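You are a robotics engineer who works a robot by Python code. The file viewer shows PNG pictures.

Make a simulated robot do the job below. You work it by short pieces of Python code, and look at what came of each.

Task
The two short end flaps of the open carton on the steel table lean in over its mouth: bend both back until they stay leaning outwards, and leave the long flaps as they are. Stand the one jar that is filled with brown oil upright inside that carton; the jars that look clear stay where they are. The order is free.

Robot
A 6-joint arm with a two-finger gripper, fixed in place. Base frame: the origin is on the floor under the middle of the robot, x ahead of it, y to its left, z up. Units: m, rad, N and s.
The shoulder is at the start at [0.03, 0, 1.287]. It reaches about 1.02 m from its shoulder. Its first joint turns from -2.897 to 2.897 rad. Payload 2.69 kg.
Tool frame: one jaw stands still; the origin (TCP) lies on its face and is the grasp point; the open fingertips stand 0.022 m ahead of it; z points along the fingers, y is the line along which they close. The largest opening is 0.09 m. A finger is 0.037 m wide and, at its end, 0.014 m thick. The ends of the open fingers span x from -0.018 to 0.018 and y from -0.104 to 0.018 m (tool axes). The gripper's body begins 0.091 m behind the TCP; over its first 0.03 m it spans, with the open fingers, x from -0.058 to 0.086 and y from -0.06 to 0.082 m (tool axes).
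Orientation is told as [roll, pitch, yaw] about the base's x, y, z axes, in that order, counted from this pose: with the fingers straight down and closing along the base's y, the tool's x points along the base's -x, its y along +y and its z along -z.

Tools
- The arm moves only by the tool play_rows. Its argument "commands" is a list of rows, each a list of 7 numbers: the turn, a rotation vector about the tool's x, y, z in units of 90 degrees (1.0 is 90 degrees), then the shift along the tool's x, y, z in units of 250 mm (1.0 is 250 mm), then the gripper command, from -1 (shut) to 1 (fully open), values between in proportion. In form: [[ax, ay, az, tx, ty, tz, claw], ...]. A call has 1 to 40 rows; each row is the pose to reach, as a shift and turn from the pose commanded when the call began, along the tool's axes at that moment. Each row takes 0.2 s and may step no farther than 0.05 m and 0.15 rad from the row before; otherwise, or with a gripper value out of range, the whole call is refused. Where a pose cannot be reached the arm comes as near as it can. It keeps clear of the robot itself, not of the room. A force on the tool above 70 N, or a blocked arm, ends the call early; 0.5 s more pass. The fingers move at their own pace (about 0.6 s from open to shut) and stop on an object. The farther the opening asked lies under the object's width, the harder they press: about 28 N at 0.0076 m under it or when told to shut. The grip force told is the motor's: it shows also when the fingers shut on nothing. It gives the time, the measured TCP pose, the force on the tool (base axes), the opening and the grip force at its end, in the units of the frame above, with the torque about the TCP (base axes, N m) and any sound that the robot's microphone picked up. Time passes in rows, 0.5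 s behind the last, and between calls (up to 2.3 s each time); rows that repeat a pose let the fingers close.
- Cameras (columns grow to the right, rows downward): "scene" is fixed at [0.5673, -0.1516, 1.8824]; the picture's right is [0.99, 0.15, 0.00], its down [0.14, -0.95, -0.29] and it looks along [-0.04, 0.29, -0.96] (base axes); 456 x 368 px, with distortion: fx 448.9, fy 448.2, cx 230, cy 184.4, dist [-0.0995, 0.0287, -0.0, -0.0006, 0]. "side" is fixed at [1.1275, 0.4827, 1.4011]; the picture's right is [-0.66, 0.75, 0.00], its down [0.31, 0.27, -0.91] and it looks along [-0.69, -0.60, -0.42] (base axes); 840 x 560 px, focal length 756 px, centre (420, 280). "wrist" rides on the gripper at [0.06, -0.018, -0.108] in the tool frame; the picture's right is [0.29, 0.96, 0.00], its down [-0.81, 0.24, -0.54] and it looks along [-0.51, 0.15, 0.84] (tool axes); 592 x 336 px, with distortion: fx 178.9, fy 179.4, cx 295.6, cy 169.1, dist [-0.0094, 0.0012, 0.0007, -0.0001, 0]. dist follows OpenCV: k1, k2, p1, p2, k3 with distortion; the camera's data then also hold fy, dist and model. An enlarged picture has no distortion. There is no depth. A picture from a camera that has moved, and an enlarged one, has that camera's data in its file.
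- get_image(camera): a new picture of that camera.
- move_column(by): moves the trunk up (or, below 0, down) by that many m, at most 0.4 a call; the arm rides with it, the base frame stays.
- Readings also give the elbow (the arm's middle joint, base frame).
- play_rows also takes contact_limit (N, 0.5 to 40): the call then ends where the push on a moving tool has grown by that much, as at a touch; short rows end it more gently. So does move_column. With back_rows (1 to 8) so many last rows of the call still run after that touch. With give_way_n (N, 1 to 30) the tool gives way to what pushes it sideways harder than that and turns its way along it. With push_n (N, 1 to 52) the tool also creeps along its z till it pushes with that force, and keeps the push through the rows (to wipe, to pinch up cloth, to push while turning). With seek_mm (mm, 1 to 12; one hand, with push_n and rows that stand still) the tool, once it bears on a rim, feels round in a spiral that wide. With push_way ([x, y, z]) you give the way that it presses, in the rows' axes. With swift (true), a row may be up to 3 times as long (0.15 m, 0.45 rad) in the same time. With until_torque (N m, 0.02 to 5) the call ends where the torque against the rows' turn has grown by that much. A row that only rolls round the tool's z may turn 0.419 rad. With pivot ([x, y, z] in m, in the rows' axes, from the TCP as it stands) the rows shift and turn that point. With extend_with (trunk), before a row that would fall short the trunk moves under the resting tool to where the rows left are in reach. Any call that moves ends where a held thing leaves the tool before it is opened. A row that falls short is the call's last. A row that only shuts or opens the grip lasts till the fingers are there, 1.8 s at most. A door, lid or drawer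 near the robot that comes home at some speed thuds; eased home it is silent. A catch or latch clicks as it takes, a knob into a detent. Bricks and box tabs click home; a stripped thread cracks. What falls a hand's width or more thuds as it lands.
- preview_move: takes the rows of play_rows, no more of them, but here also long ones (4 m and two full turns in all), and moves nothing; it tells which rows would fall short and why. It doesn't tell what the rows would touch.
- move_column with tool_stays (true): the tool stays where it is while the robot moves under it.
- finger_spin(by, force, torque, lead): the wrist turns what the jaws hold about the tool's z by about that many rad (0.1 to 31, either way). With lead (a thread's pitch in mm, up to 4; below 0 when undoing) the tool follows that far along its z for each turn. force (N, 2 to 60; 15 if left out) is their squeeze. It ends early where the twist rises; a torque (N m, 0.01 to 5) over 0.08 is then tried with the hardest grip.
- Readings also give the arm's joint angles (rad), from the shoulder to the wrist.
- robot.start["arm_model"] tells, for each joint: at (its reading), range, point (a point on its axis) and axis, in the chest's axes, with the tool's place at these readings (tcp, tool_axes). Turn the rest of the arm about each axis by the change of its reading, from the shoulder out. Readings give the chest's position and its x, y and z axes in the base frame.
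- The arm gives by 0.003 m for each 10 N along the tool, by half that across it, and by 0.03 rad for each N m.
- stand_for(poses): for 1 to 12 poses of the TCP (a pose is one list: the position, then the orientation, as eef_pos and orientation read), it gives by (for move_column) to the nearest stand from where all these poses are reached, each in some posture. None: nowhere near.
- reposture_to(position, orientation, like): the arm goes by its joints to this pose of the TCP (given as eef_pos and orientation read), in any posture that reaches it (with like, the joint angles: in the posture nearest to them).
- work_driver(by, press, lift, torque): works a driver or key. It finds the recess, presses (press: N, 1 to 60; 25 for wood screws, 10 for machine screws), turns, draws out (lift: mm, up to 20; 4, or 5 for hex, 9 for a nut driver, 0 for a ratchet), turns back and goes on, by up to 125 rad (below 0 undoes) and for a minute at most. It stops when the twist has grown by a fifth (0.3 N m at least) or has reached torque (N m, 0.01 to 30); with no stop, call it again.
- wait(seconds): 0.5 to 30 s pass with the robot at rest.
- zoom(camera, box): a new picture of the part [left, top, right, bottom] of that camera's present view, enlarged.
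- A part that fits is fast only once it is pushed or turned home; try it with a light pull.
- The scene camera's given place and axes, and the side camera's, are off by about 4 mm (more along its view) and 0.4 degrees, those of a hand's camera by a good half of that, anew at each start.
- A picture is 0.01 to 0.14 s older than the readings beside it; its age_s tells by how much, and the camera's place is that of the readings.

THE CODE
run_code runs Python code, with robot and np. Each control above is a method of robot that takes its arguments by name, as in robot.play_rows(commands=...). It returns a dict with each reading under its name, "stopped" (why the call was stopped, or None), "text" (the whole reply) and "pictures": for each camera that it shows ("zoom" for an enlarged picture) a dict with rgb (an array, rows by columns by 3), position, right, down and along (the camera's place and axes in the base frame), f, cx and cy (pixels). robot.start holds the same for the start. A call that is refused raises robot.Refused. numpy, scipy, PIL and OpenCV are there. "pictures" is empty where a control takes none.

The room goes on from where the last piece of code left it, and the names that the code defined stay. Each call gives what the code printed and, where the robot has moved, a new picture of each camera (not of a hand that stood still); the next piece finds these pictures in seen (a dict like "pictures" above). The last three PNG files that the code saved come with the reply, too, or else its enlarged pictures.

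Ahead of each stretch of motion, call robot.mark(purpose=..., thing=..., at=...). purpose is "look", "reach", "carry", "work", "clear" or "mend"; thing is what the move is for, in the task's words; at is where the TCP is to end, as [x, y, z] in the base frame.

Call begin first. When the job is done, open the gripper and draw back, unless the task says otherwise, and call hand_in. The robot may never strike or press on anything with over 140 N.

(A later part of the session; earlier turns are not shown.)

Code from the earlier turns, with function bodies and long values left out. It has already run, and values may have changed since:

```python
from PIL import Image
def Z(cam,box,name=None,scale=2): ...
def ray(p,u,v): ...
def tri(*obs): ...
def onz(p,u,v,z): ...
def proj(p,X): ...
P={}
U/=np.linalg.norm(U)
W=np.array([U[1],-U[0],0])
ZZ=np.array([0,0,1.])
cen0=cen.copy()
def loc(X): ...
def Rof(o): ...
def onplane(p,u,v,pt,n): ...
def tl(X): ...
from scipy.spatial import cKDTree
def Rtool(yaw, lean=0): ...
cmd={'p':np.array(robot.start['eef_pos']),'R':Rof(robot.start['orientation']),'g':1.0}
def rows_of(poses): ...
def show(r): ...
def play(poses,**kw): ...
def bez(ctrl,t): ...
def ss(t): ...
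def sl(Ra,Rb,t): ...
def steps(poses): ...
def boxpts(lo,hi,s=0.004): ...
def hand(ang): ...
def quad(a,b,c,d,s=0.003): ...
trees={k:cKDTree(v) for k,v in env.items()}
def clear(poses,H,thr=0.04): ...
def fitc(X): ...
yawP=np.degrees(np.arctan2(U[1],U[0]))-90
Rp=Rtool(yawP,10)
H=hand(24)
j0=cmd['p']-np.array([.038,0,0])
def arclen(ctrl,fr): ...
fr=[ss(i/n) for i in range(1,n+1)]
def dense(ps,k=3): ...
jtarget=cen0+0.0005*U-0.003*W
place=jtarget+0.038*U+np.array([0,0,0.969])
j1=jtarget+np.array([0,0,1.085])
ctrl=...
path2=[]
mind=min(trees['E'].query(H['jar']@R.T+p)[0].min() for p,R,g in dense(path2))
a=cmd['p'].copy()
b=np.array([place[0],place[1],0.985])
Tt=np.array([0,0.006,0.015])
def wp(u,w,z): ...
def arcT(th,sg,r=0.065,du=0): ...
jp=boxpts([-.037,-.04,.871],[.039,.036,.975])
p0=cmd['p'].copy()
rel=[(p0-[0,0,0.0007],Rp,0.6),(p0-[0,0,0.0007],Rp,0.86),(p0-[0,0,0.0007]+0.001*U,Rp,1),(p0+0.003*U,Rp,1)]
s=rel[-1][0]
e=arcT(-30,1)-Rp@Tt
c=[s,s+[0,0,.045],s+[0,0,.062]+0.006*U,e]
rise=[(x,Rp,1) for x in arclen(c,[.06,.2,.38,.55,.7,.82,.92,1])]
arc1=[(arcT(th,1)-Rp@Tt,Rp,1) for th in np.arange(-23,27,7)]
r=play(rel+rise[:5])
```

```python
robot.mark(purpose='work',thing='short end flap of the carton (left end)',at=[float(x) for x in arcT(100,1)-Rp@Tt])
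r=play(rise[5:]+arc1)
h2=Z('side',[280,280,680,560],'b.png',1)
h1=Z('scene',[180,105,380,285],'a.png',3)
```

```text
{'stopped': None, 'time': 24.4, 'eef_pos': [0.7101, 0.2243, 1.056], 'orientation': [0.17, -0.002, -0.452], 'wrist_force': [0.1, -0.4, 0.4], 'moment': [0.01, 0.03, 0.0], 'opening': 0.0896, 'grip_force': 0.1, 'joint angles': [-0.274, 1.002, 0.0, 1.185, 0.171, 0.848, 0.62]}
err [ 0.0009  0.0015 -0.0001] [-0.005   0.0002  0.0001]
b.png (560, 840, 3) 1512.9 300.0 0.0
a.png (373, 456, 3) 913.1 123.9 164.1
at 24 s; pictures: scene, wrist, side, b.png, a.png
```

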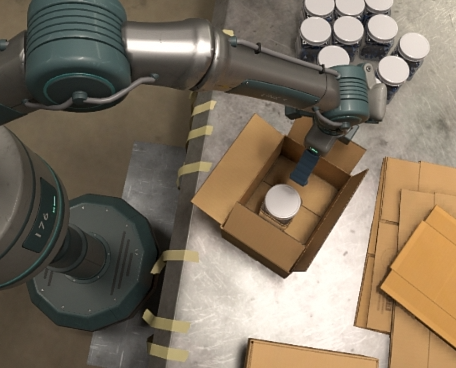

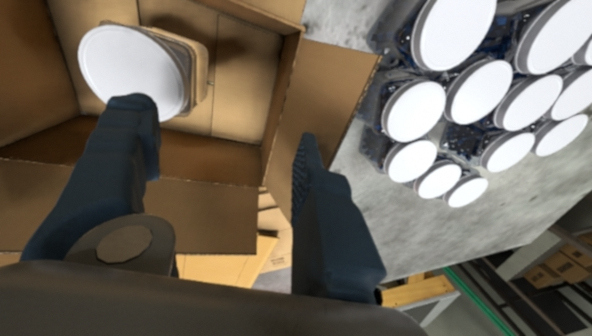

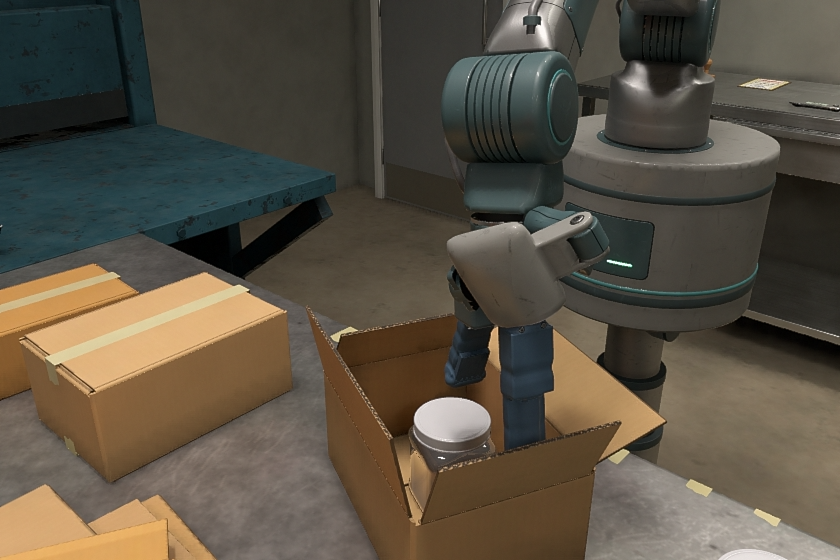

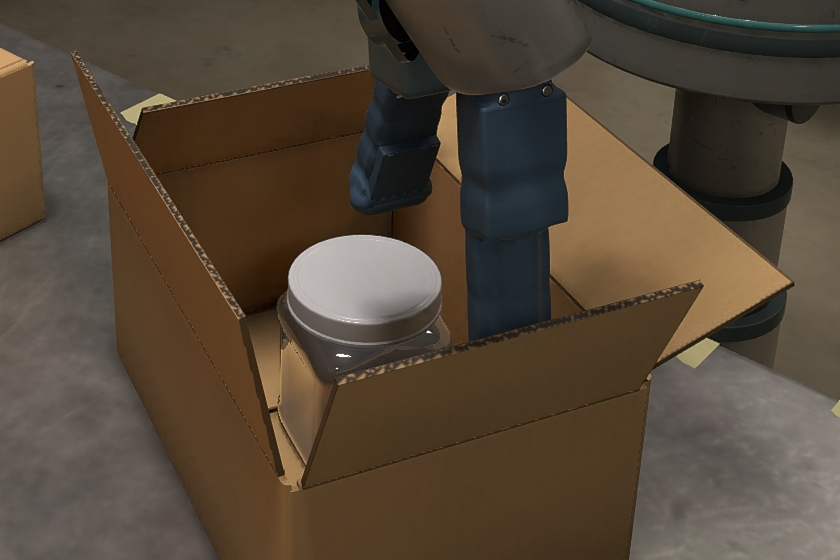

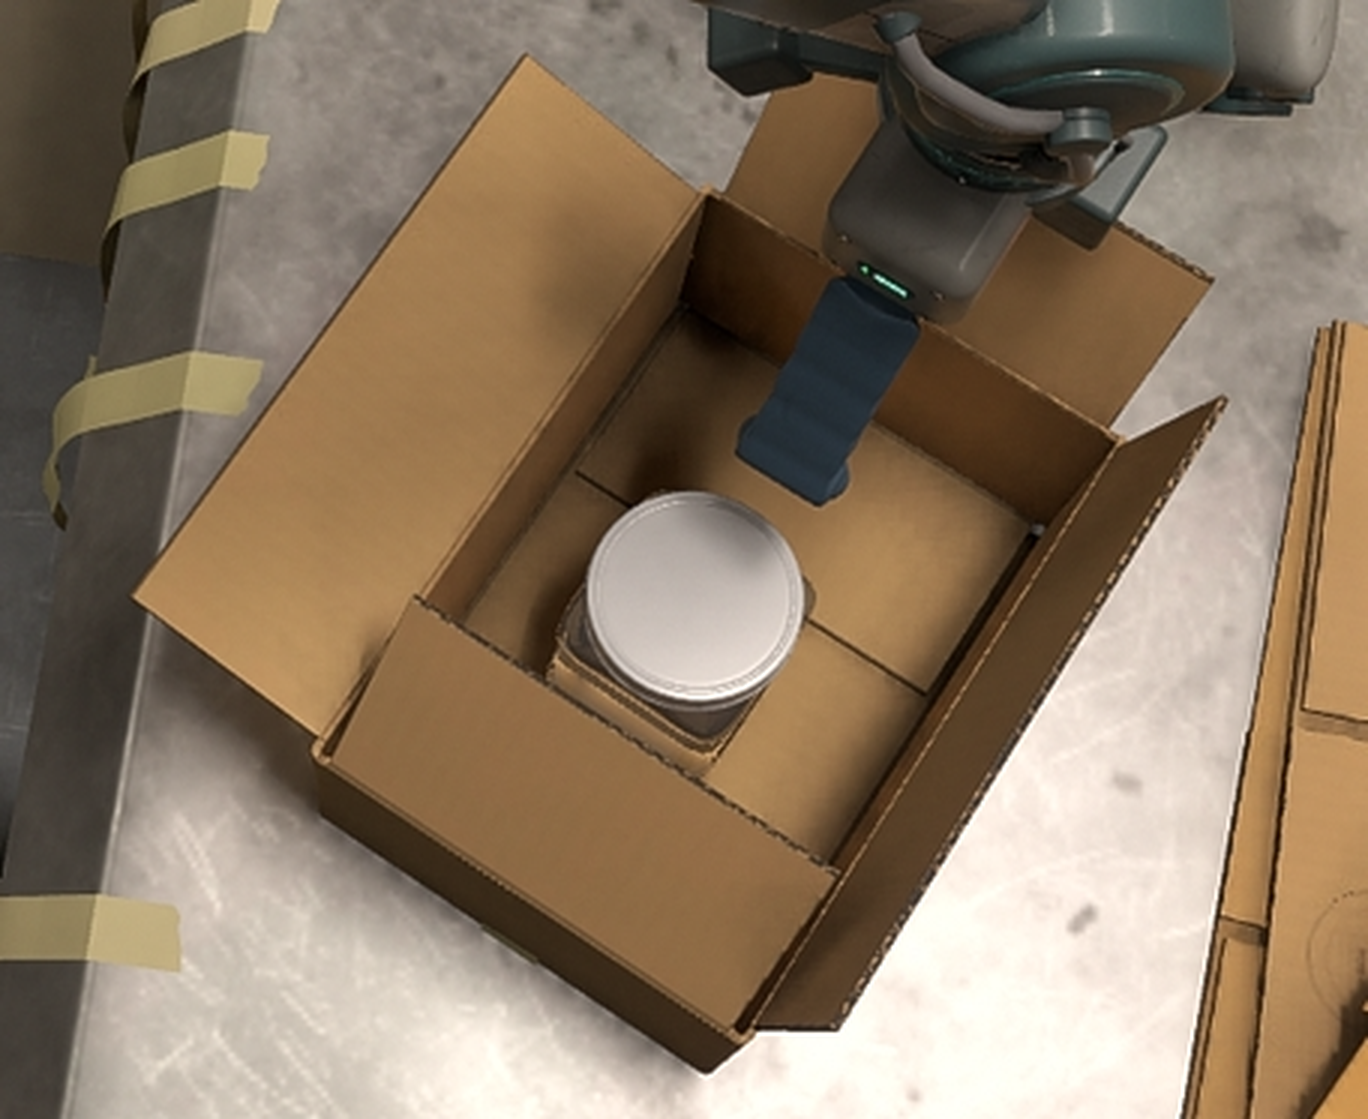

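```python
arc2=[(arcT(th,1)-Rp@Tt,Rp,1) for th in [32,41,51,61,71,81,90,97,102,104]]
back=[(arcT(th,1,r=rr)-Rp@Tt,Rp,1) for th,rr in [(100,.065),(88,.065),(72,.065),(54,.066),(36,.068),(20,.071),(10,.074)]]
print(steps(arc2+back));clear(arc2+back,{**hand(31),'body':H['body']})
print(robot.preview_move(commands=rows_of(arc2+back))['text'])
robot.mark(purpose='work',thing='short end flap of the carton (left end)',at=[float(x) for x in arc2[-1][0]])
r=play(arc2)
h2=Z('side',[300,300,700,560],'c.png',1)
if not r['stopped']:
    robot.mark(purpose='clear',thing='short end flap of the carton (left end)',at=[float(x) for x in back[-1][0]])
    r=play(back)
h2=Z('side',[280,280,680,560],'b.png',1)
h1=Z('scene',[180,105,380,285],'a.png',3)
```

```text
(np.float64(0.020979059614229238), 0.0)
('mov', 'N') (0.0004, 9, array([ 0.006 , -0.0723, -0.0385]))
('mov', 'jar') (0.0299, 9, array([ 0.006 , -0.11  , -0.0088]))
('mov', 'walls') (0.0326, 9, array([ 0.018 , -0.0829, -0.021 ]))
('body', 'N') (0.0336, 9, array([ 0.03 , -0.06 , -0.089]))
('fix', 'N') (0.0372, 16, array([0.014, 0.   , 0.022]))
every row is in reach
{'stopped': None, 'time': 27.5, 'eef_pos': [0.7301, 0.2638, 0.9867], 'orientation': [0.172, -0.002, -0.452], 'wrist_force': [-0.4, -0.3, 0.8], 'moment': [0.05, 0.03, 0.01], 'opening': 0.0896, 'grip_force': 0.1, 'joint angles': [-0.319, 1.19, 0.0, 0.988, 0.164, 0.848, 0.668]}
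err [ 0.0013  0.0007 -0.    ] [-0.0032 -0.0007  0.0001]
c.png (560, 840, 3) 1588.5 252.0 -28.0
{'stopped': None, 'time': 29.3, 'eef_pos': [0.7039, 0.2095, 1.0682], 'orientation': [0.174, -0.002, -0.452], 'wrist_force': [0.2, 0.7, 0.7], 'moment': [-0.03, 0.03, -0.01], 'opening': 0.0896, 'grip_force': 0.0, 'joint angles': [-0.255, 0.958, 0.0, 1.241, 0.178, 0.838, 0.593]}
err [0.0018 0.0015 0.    ] [-0.0014 -0.0016  0.0001]
b.png (560, 840, 3) 1512.9 300.0 0.0
a.png (373, 456, 3) 913.1 123.9 164.1
at 29 s; pictures: scene, wrist, side, c.png, b.png, a.png
```

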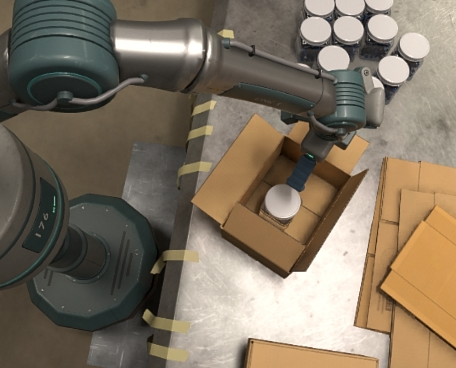

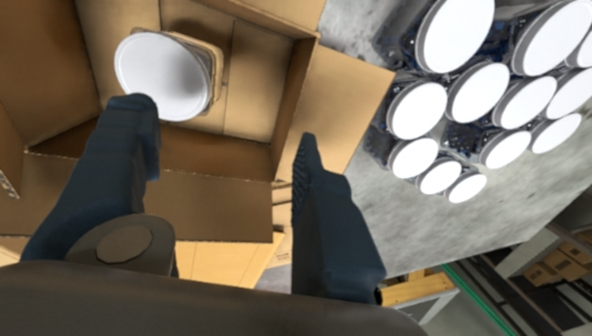

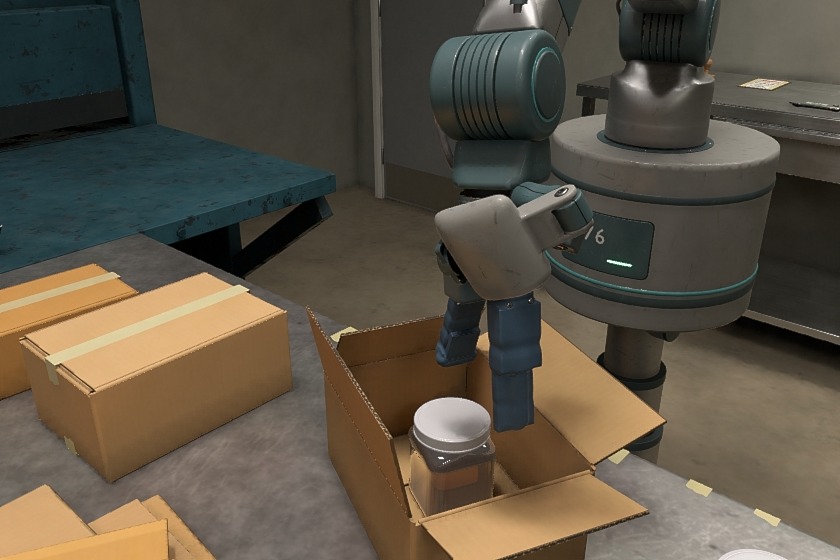

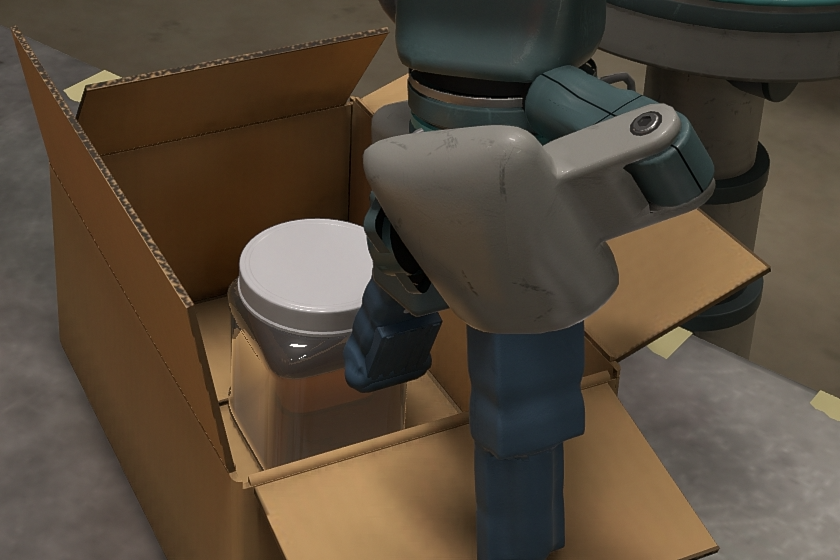

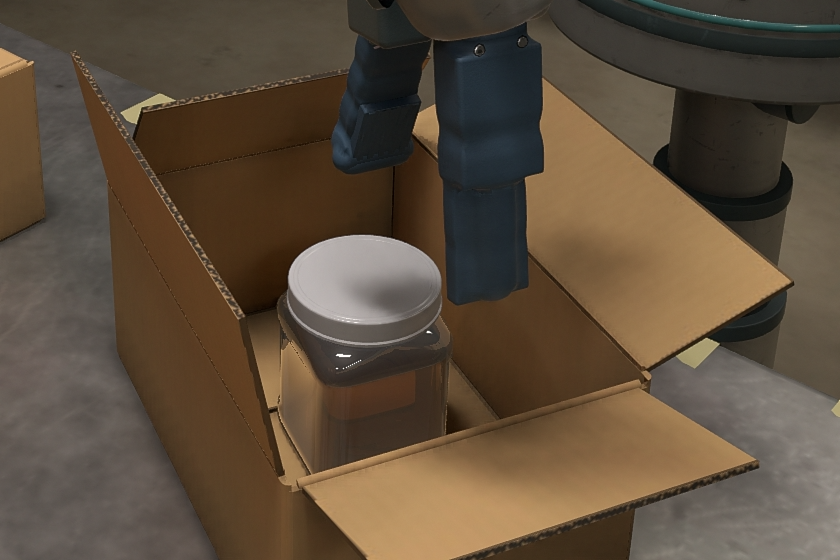

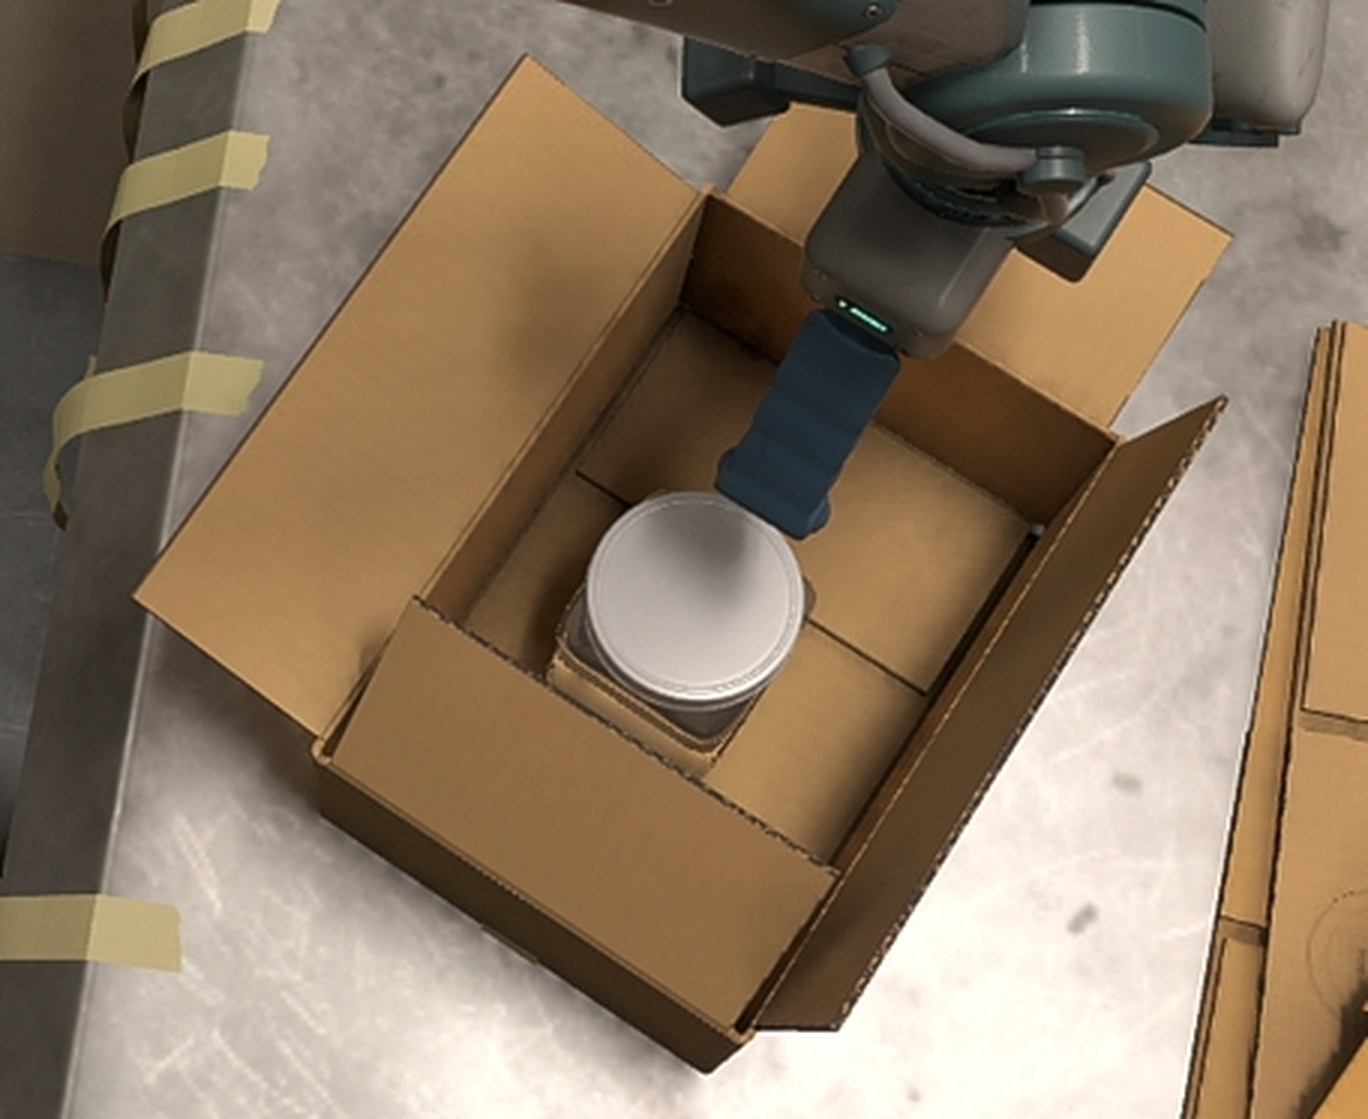

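```python
def flap_angle(p,uv,sg,w):
    ths=np.arange(-60,130,.5)
    d=[np.linalg.norm(proj(p,wp(sg*(0.122+0.081*np.sin(np.radians(t))),w,0.980+0.081*np.cos(np.radians(t))))-uv) for t in ths]
    return ths[np.argmin(d)],min(d)
print('N',flap_angle(h2,(758,464),1,-0.078))
Tm=np.array([0,-0.096,-0.007])
trees.pop('N')
s=cmd['p'];e=arcT(-30,-1,.063)-Rp@Tm
c=[s,s-0.04*U+[0,0,-.012],e+0.03*U+[0,0,-.016],e]
cross=[(x,Rp,1) for x in arclen(c,[.06,.2,.38,.56,.72,.84,.93,1])]
arc3=[(arcT(th,-1,.063)-Rp@Tm,Rp,1) for th in [-23,-15,-7,2,11,20,30,40,50,60,70,80,89,96,99]]
back3=[(arcT(th,-1,r=rr)-Rp@Tm,Rp,1) for th,rr in [(95,.063),(84,.063),(68,.065),(52,.072),(38,.088)]]
b=back3[-1][0]
back3+=[(b+np.array([0,0,z]),Rp,1) for z in (.025,.05,.068,.076)]
print(steps(cross+arc3+back3));clear(cross+arc3+back3,{**hand(31),'body':H['body']})
print(np.array([loc(p[0]) for p in cross+arc3+back3]))
print(robot.preview_move(commands=rows_of(cross+arc3+back3))['text'])
robot.mark(purpose='work',thing='short end flap of the carton (right end)',at=[float(x) for x in arc3[-1][0]])
r=play(cross+arc3)
h2=Z('side',[280,280,680,560],'b.png',1)
h1=Z('scene',[180,105,380,305],'a.png',3)
```

```text
N (np.float64(77.0), np.float64(1.5196046507315948))
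(np.float64(0.025000000000000133), 0.0)
('mov', 'S') (0.0005, 7, array([-0.014 , -0.1028, -0.0044]))
('fix', 'jar') (0.034, 20, array([-0.018,  0.015,  0.022]))
('fix', 'S') (0.0002, 21, array([-0.014,  0.005, -0.032]))
('fix', 'walls') (0.0348, 22, array([0.018 , 0.    , 0.0054]))
('body', 'S') (0.0353, 22, array([ 0.03  ,  0.0223, -0.089 ]))
[[ 0.1111 -0.001   1.0661]
 [ 0.0966 -0.001   1.0602]
 [ 0.0785 -0.001   1.0515]
 [ 0.0603 -0.001   1.043 ]
 [ 0.0435 -0.001   1.0371]
 [ 0.0302 -0.001   1.0355]
 [ 0.0203 -0.001   1.0369]
 [ 0.0131 -0.001   1.0398]
 [ 0.0067 -0.001   1.0443]
 [-0.0012 -0.001   1.0483]
 [-0.0096 -0.001   1.0512]
 [-0.0194 -0.001   1.0531]
 [-0.0294 -0.001   1.0533]
 [-0.0393 -0.001   1.0521]
 [-0.0499 -0.001   1.0488]
 [-0.0598 -0.001   1.0438]
 [-0.0687 -0.001   1.0372]
 [-0.0763 -0.001   1.0291]
 [-0.0824 -0.001   1.0198]
 [-0.0867 -0.001   1.0096]
 [-0.0891 -0.001   0.9999]
 [-0.0898 -0.001   0.9921]
 [-0.0899 -0.001   0.9888]
 [-0.0898 -0.001   0.9933]
 [-0.088  -0.001   1.0053]
 [-0.0831 -0.001   1.0225]
 [-0.0774 -0.001   1.0412]
 [-0.0733 -0.001   1.0647]
 [-0.0733 -0.001   1.0897]
 [-0.0733 -0.001   1.1147]
 [-0.0733 -0.001   1.1327]
 [-0.0733 -0.001   1.1407]]
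every row is in reach
{'stopped': None, 'time': 35.1, 'eef_pos': [0.6127, 0.023, 0.9897], 'orientation': [0.172, -0.002, -0.45], 'wrist_force': [0.4, -0.2, -0.4], 'moment': [-0.07, 0.02, 0.0], 'opening': 0.0899, 'grip_force': 0.5, 'joint angles': [0.024, 0.873, 0.0, 1.707, 0.321, 0.513, 0.15]}
err [0.0012 0.0015 0.0009] [-0.0032 -0.0007  0.0021]
b.png (560, 840, 3) 1512.9 300.0 0.0
a.png (373, 456, 3) 820.7 134.2 147.5
at 35 s; pictures: scene, wrist, side, b.png, a.png
```

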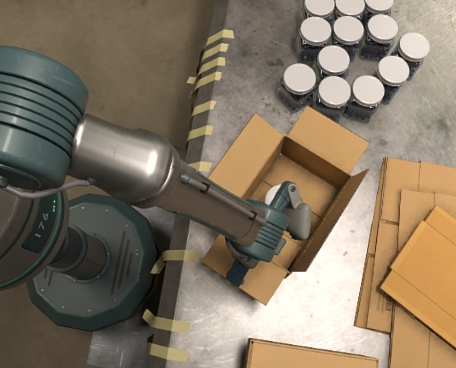

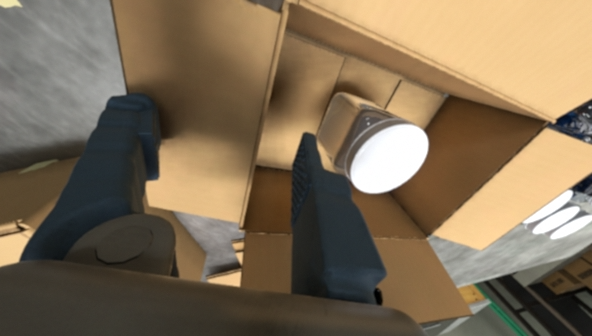

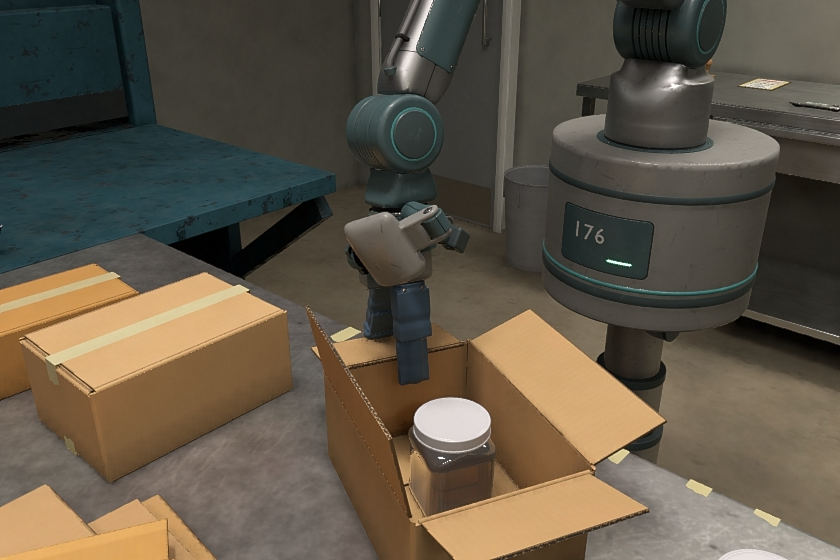

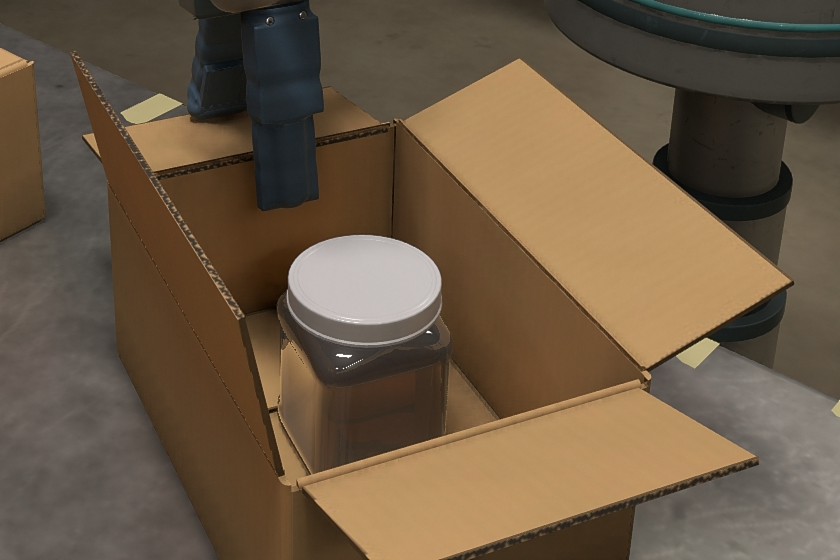

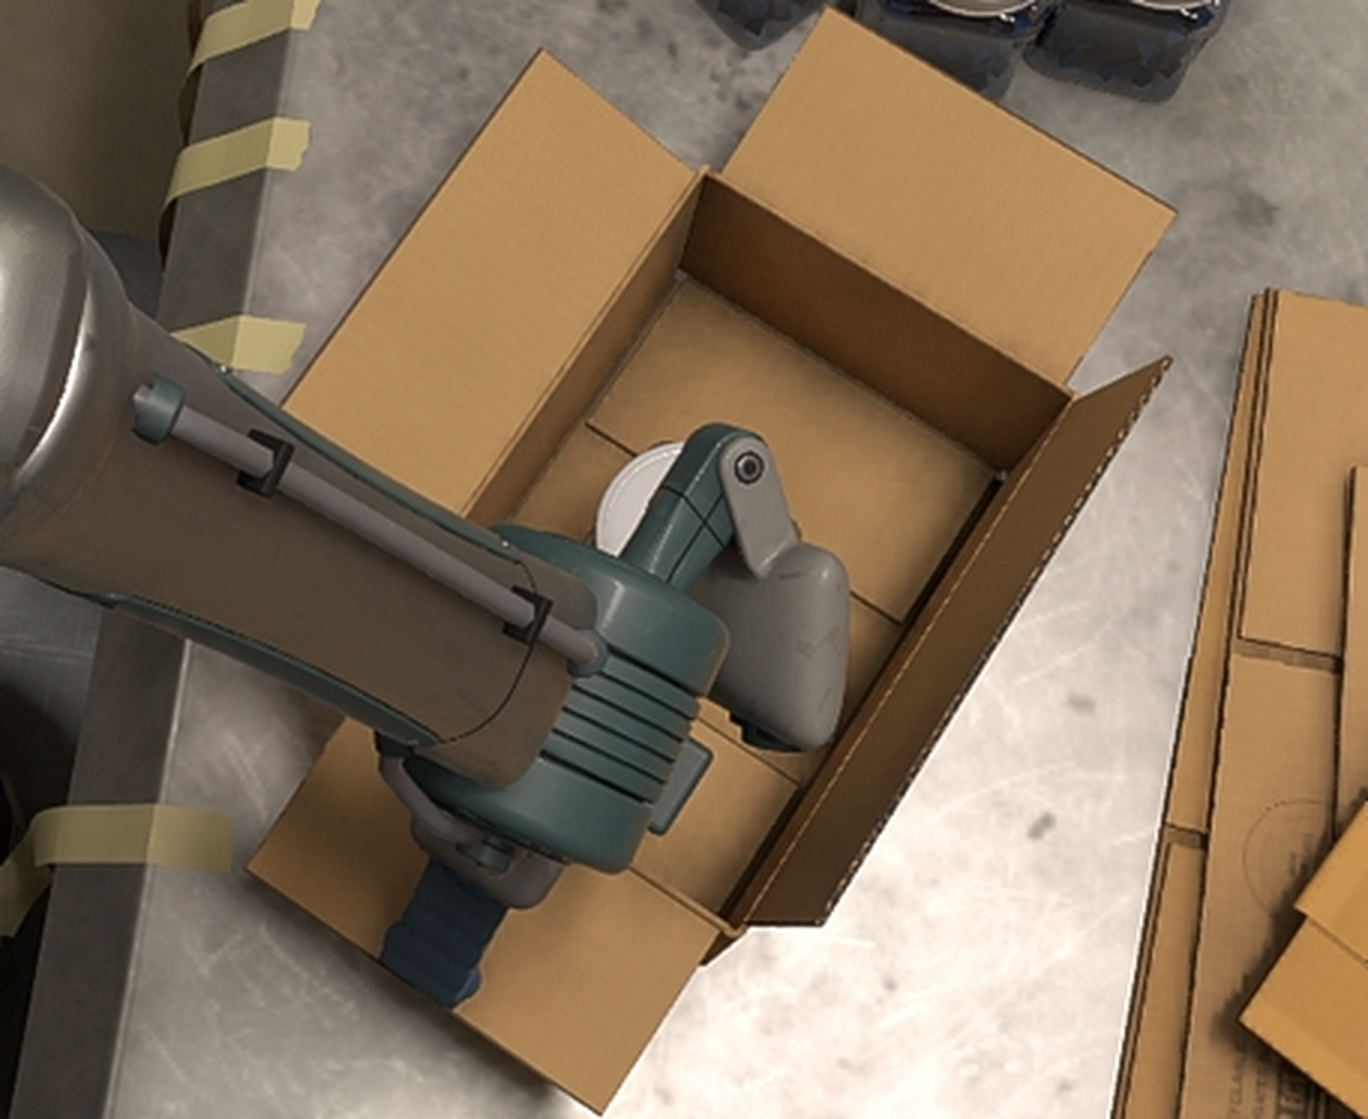

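```python
s=cmd['p'];e=np.array([0.52,-0.08,1.18])
c=[s,s+[0,0,.09]+0.01*U,s+[0,0,.17],e]
n=12
out=[(x,Rp,1) for x in arclen(c,[ss(i/n) for i in range(1,n+1)])]
trees.pop('S');print(steps(out));clear(out,{**hand(31),'body':H['body']})
robot.mark(purpose='clear',thing='open carton',at=[float(x) for x in e])
r=play(out)
h2=Z('side',[280,260,680,560],'b.png',1)
h1=Z('scene',[180,100,380,310],'a.png',3)
a=robot.start['pictures']['scene']['rgb'];b=robot.get_image(camera='scene')['pictures']['scene']['rgb']
Image.fromarray(np.hstack([a,b,np.clip(np.abs(a.astype(int)-b)*3,0,255).astype(np.uint8)])).save('c.png')
```

```text
(np.float64(0.03343140492782568), 0.0)
('fix', 'walls') (0.0363, 0, array([0.018 , 0.    , 0.0095]))
('fix', 'jar') (0.0337, 0, array([0.002, 0.015, 0.022]))
{'stopped': None, 'time': 37.8, 'eef_pos': [0.5209, -0.0804, 1.1799], 'orientation': [0.175, -0.002, -0.452], 'wrist_force': [-0.2, -0.1, -0.1], 'moment': [0.0, 0.03, -0.02], 'opening': 0.0896, 'grip_force': 0.1, 'joint angles': [0.239, 0.405, 0.0, 1.937, 0.243, 0.778, 0.042]}
err [ 0.0009 -0.0004 -0.0001] [-0.0005 -0.002   0.0001]
b.png (560, 840, 3) 1412.0 308.0 37.3
a.png (373, 456, 3) 781.5 138.7 149.2
at 38 s; pictures: scene, wrist, side, b.png, a.png, c.png
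```

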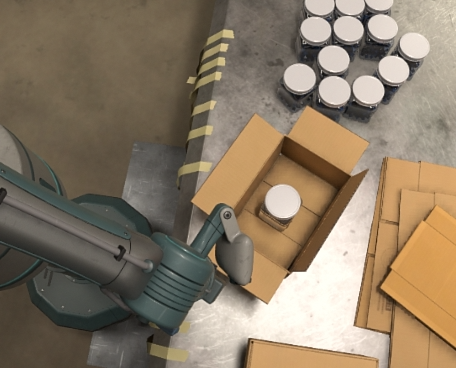

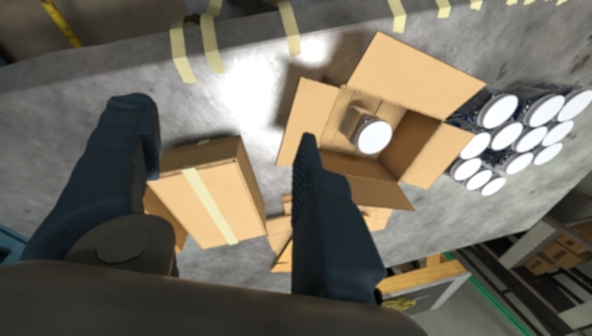

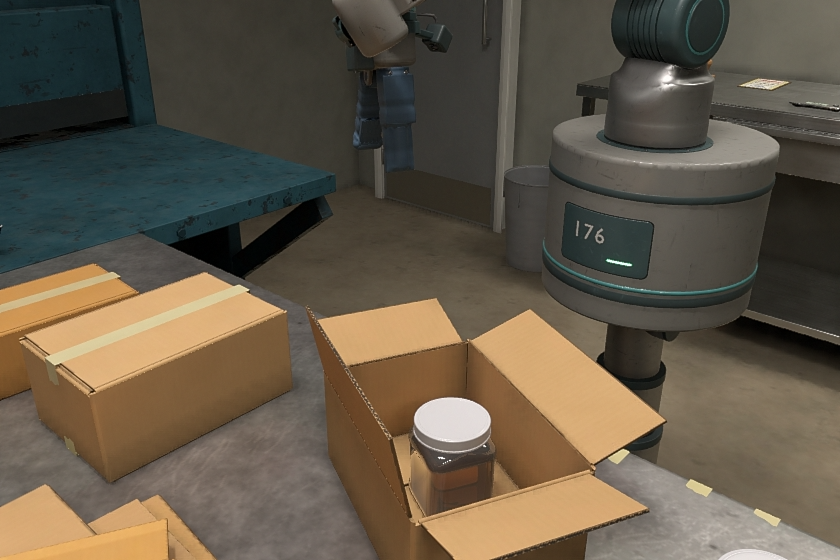

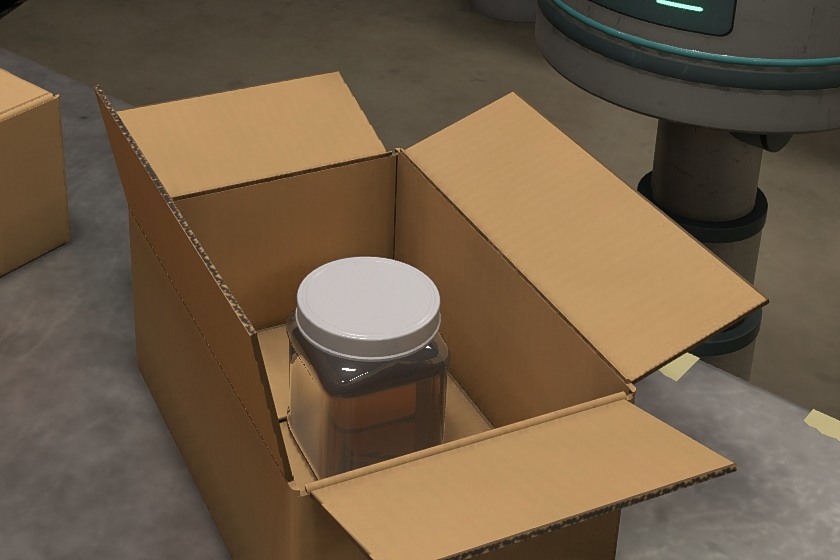

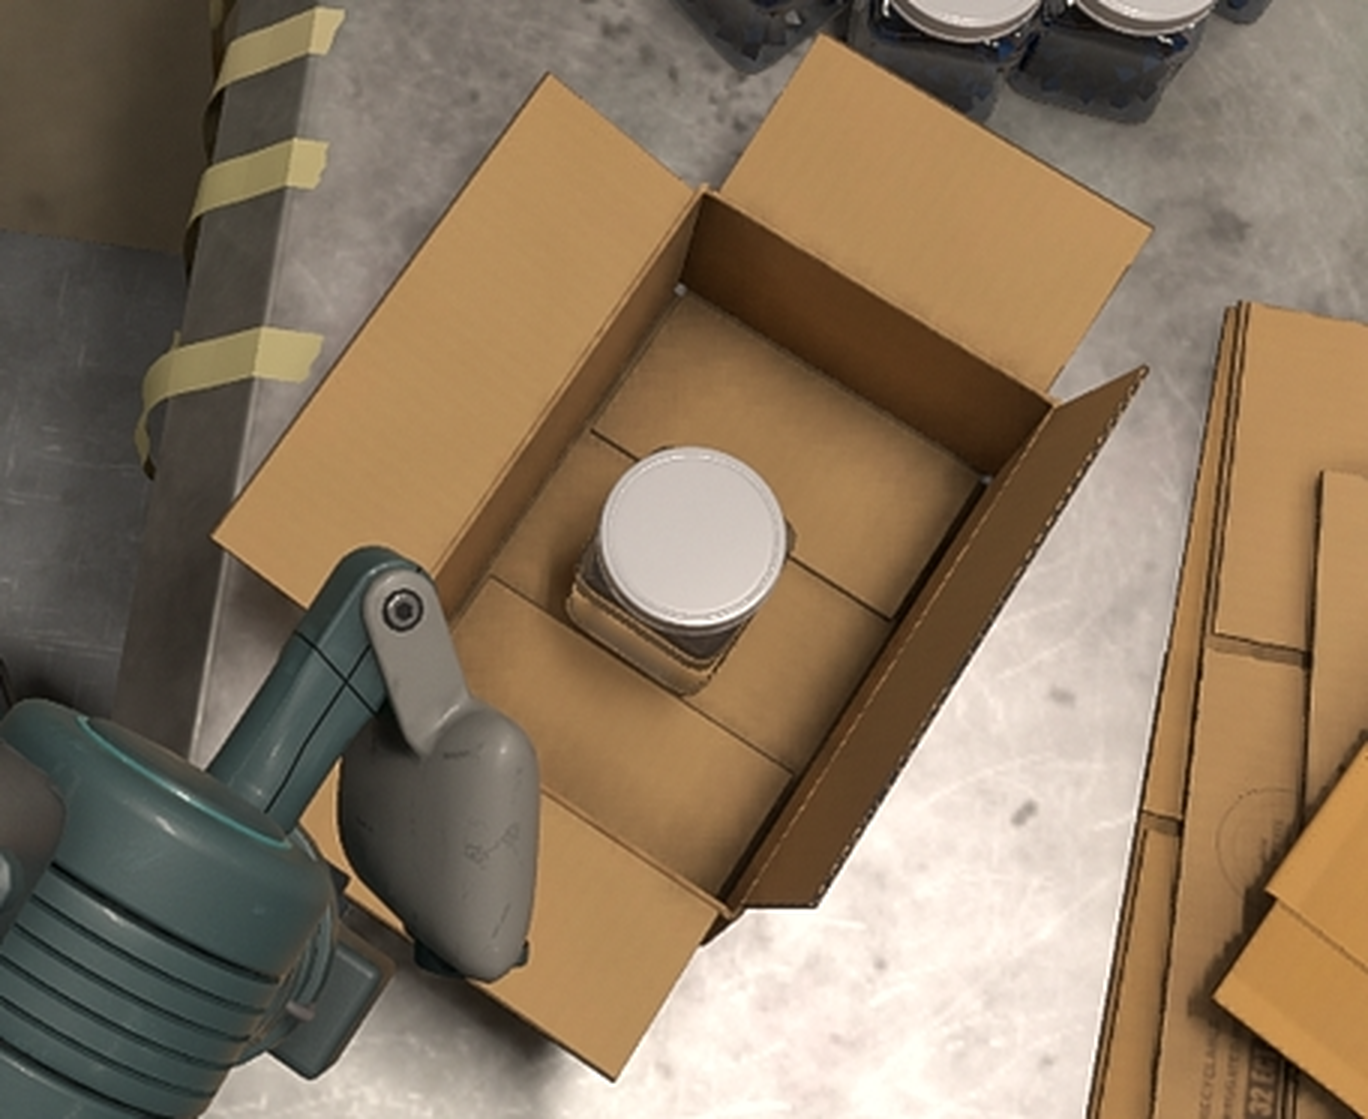

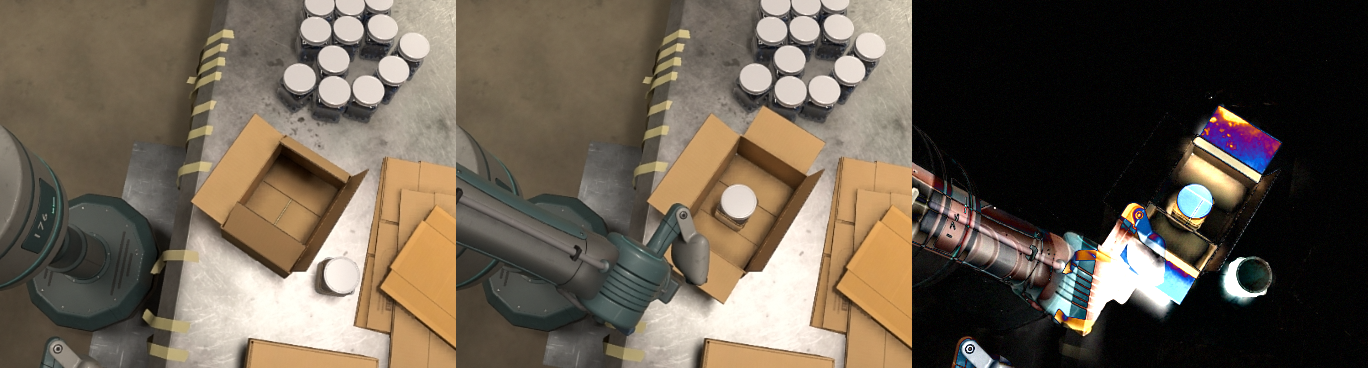

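```python
print('N',flap_angle(h2,(735,466),1,-0.078),'S',flap_angle(h2,(339,72),-1,-0.078))
X,e=tri((h2,368,297),(h1,693,535));print('lid',loc(X),e)
for k,a,b in [('E_topN',(254,335),(1147,367)),('W_topN',(768,301),(548,73))]:
    print(k,tri((h2,*a),(h1,*b))[0]-P[k])
```

```text
N (np.float64(76.0), np.float64(1.6369592568730589)) S (np.float64(75.5), np.float64(0.8342817535639122))
lid [-0.0035 -0.0086  0.971 ] [0.0012, 0.0012]
E_topN [-0.0002  0.0003  0.0001]
W_topN [-0.0002 -0.0003  0.0011]
at 38 s; pictures: none, as the robot has not moved
```

Request:
hand_in()

```text
Handed in.
```

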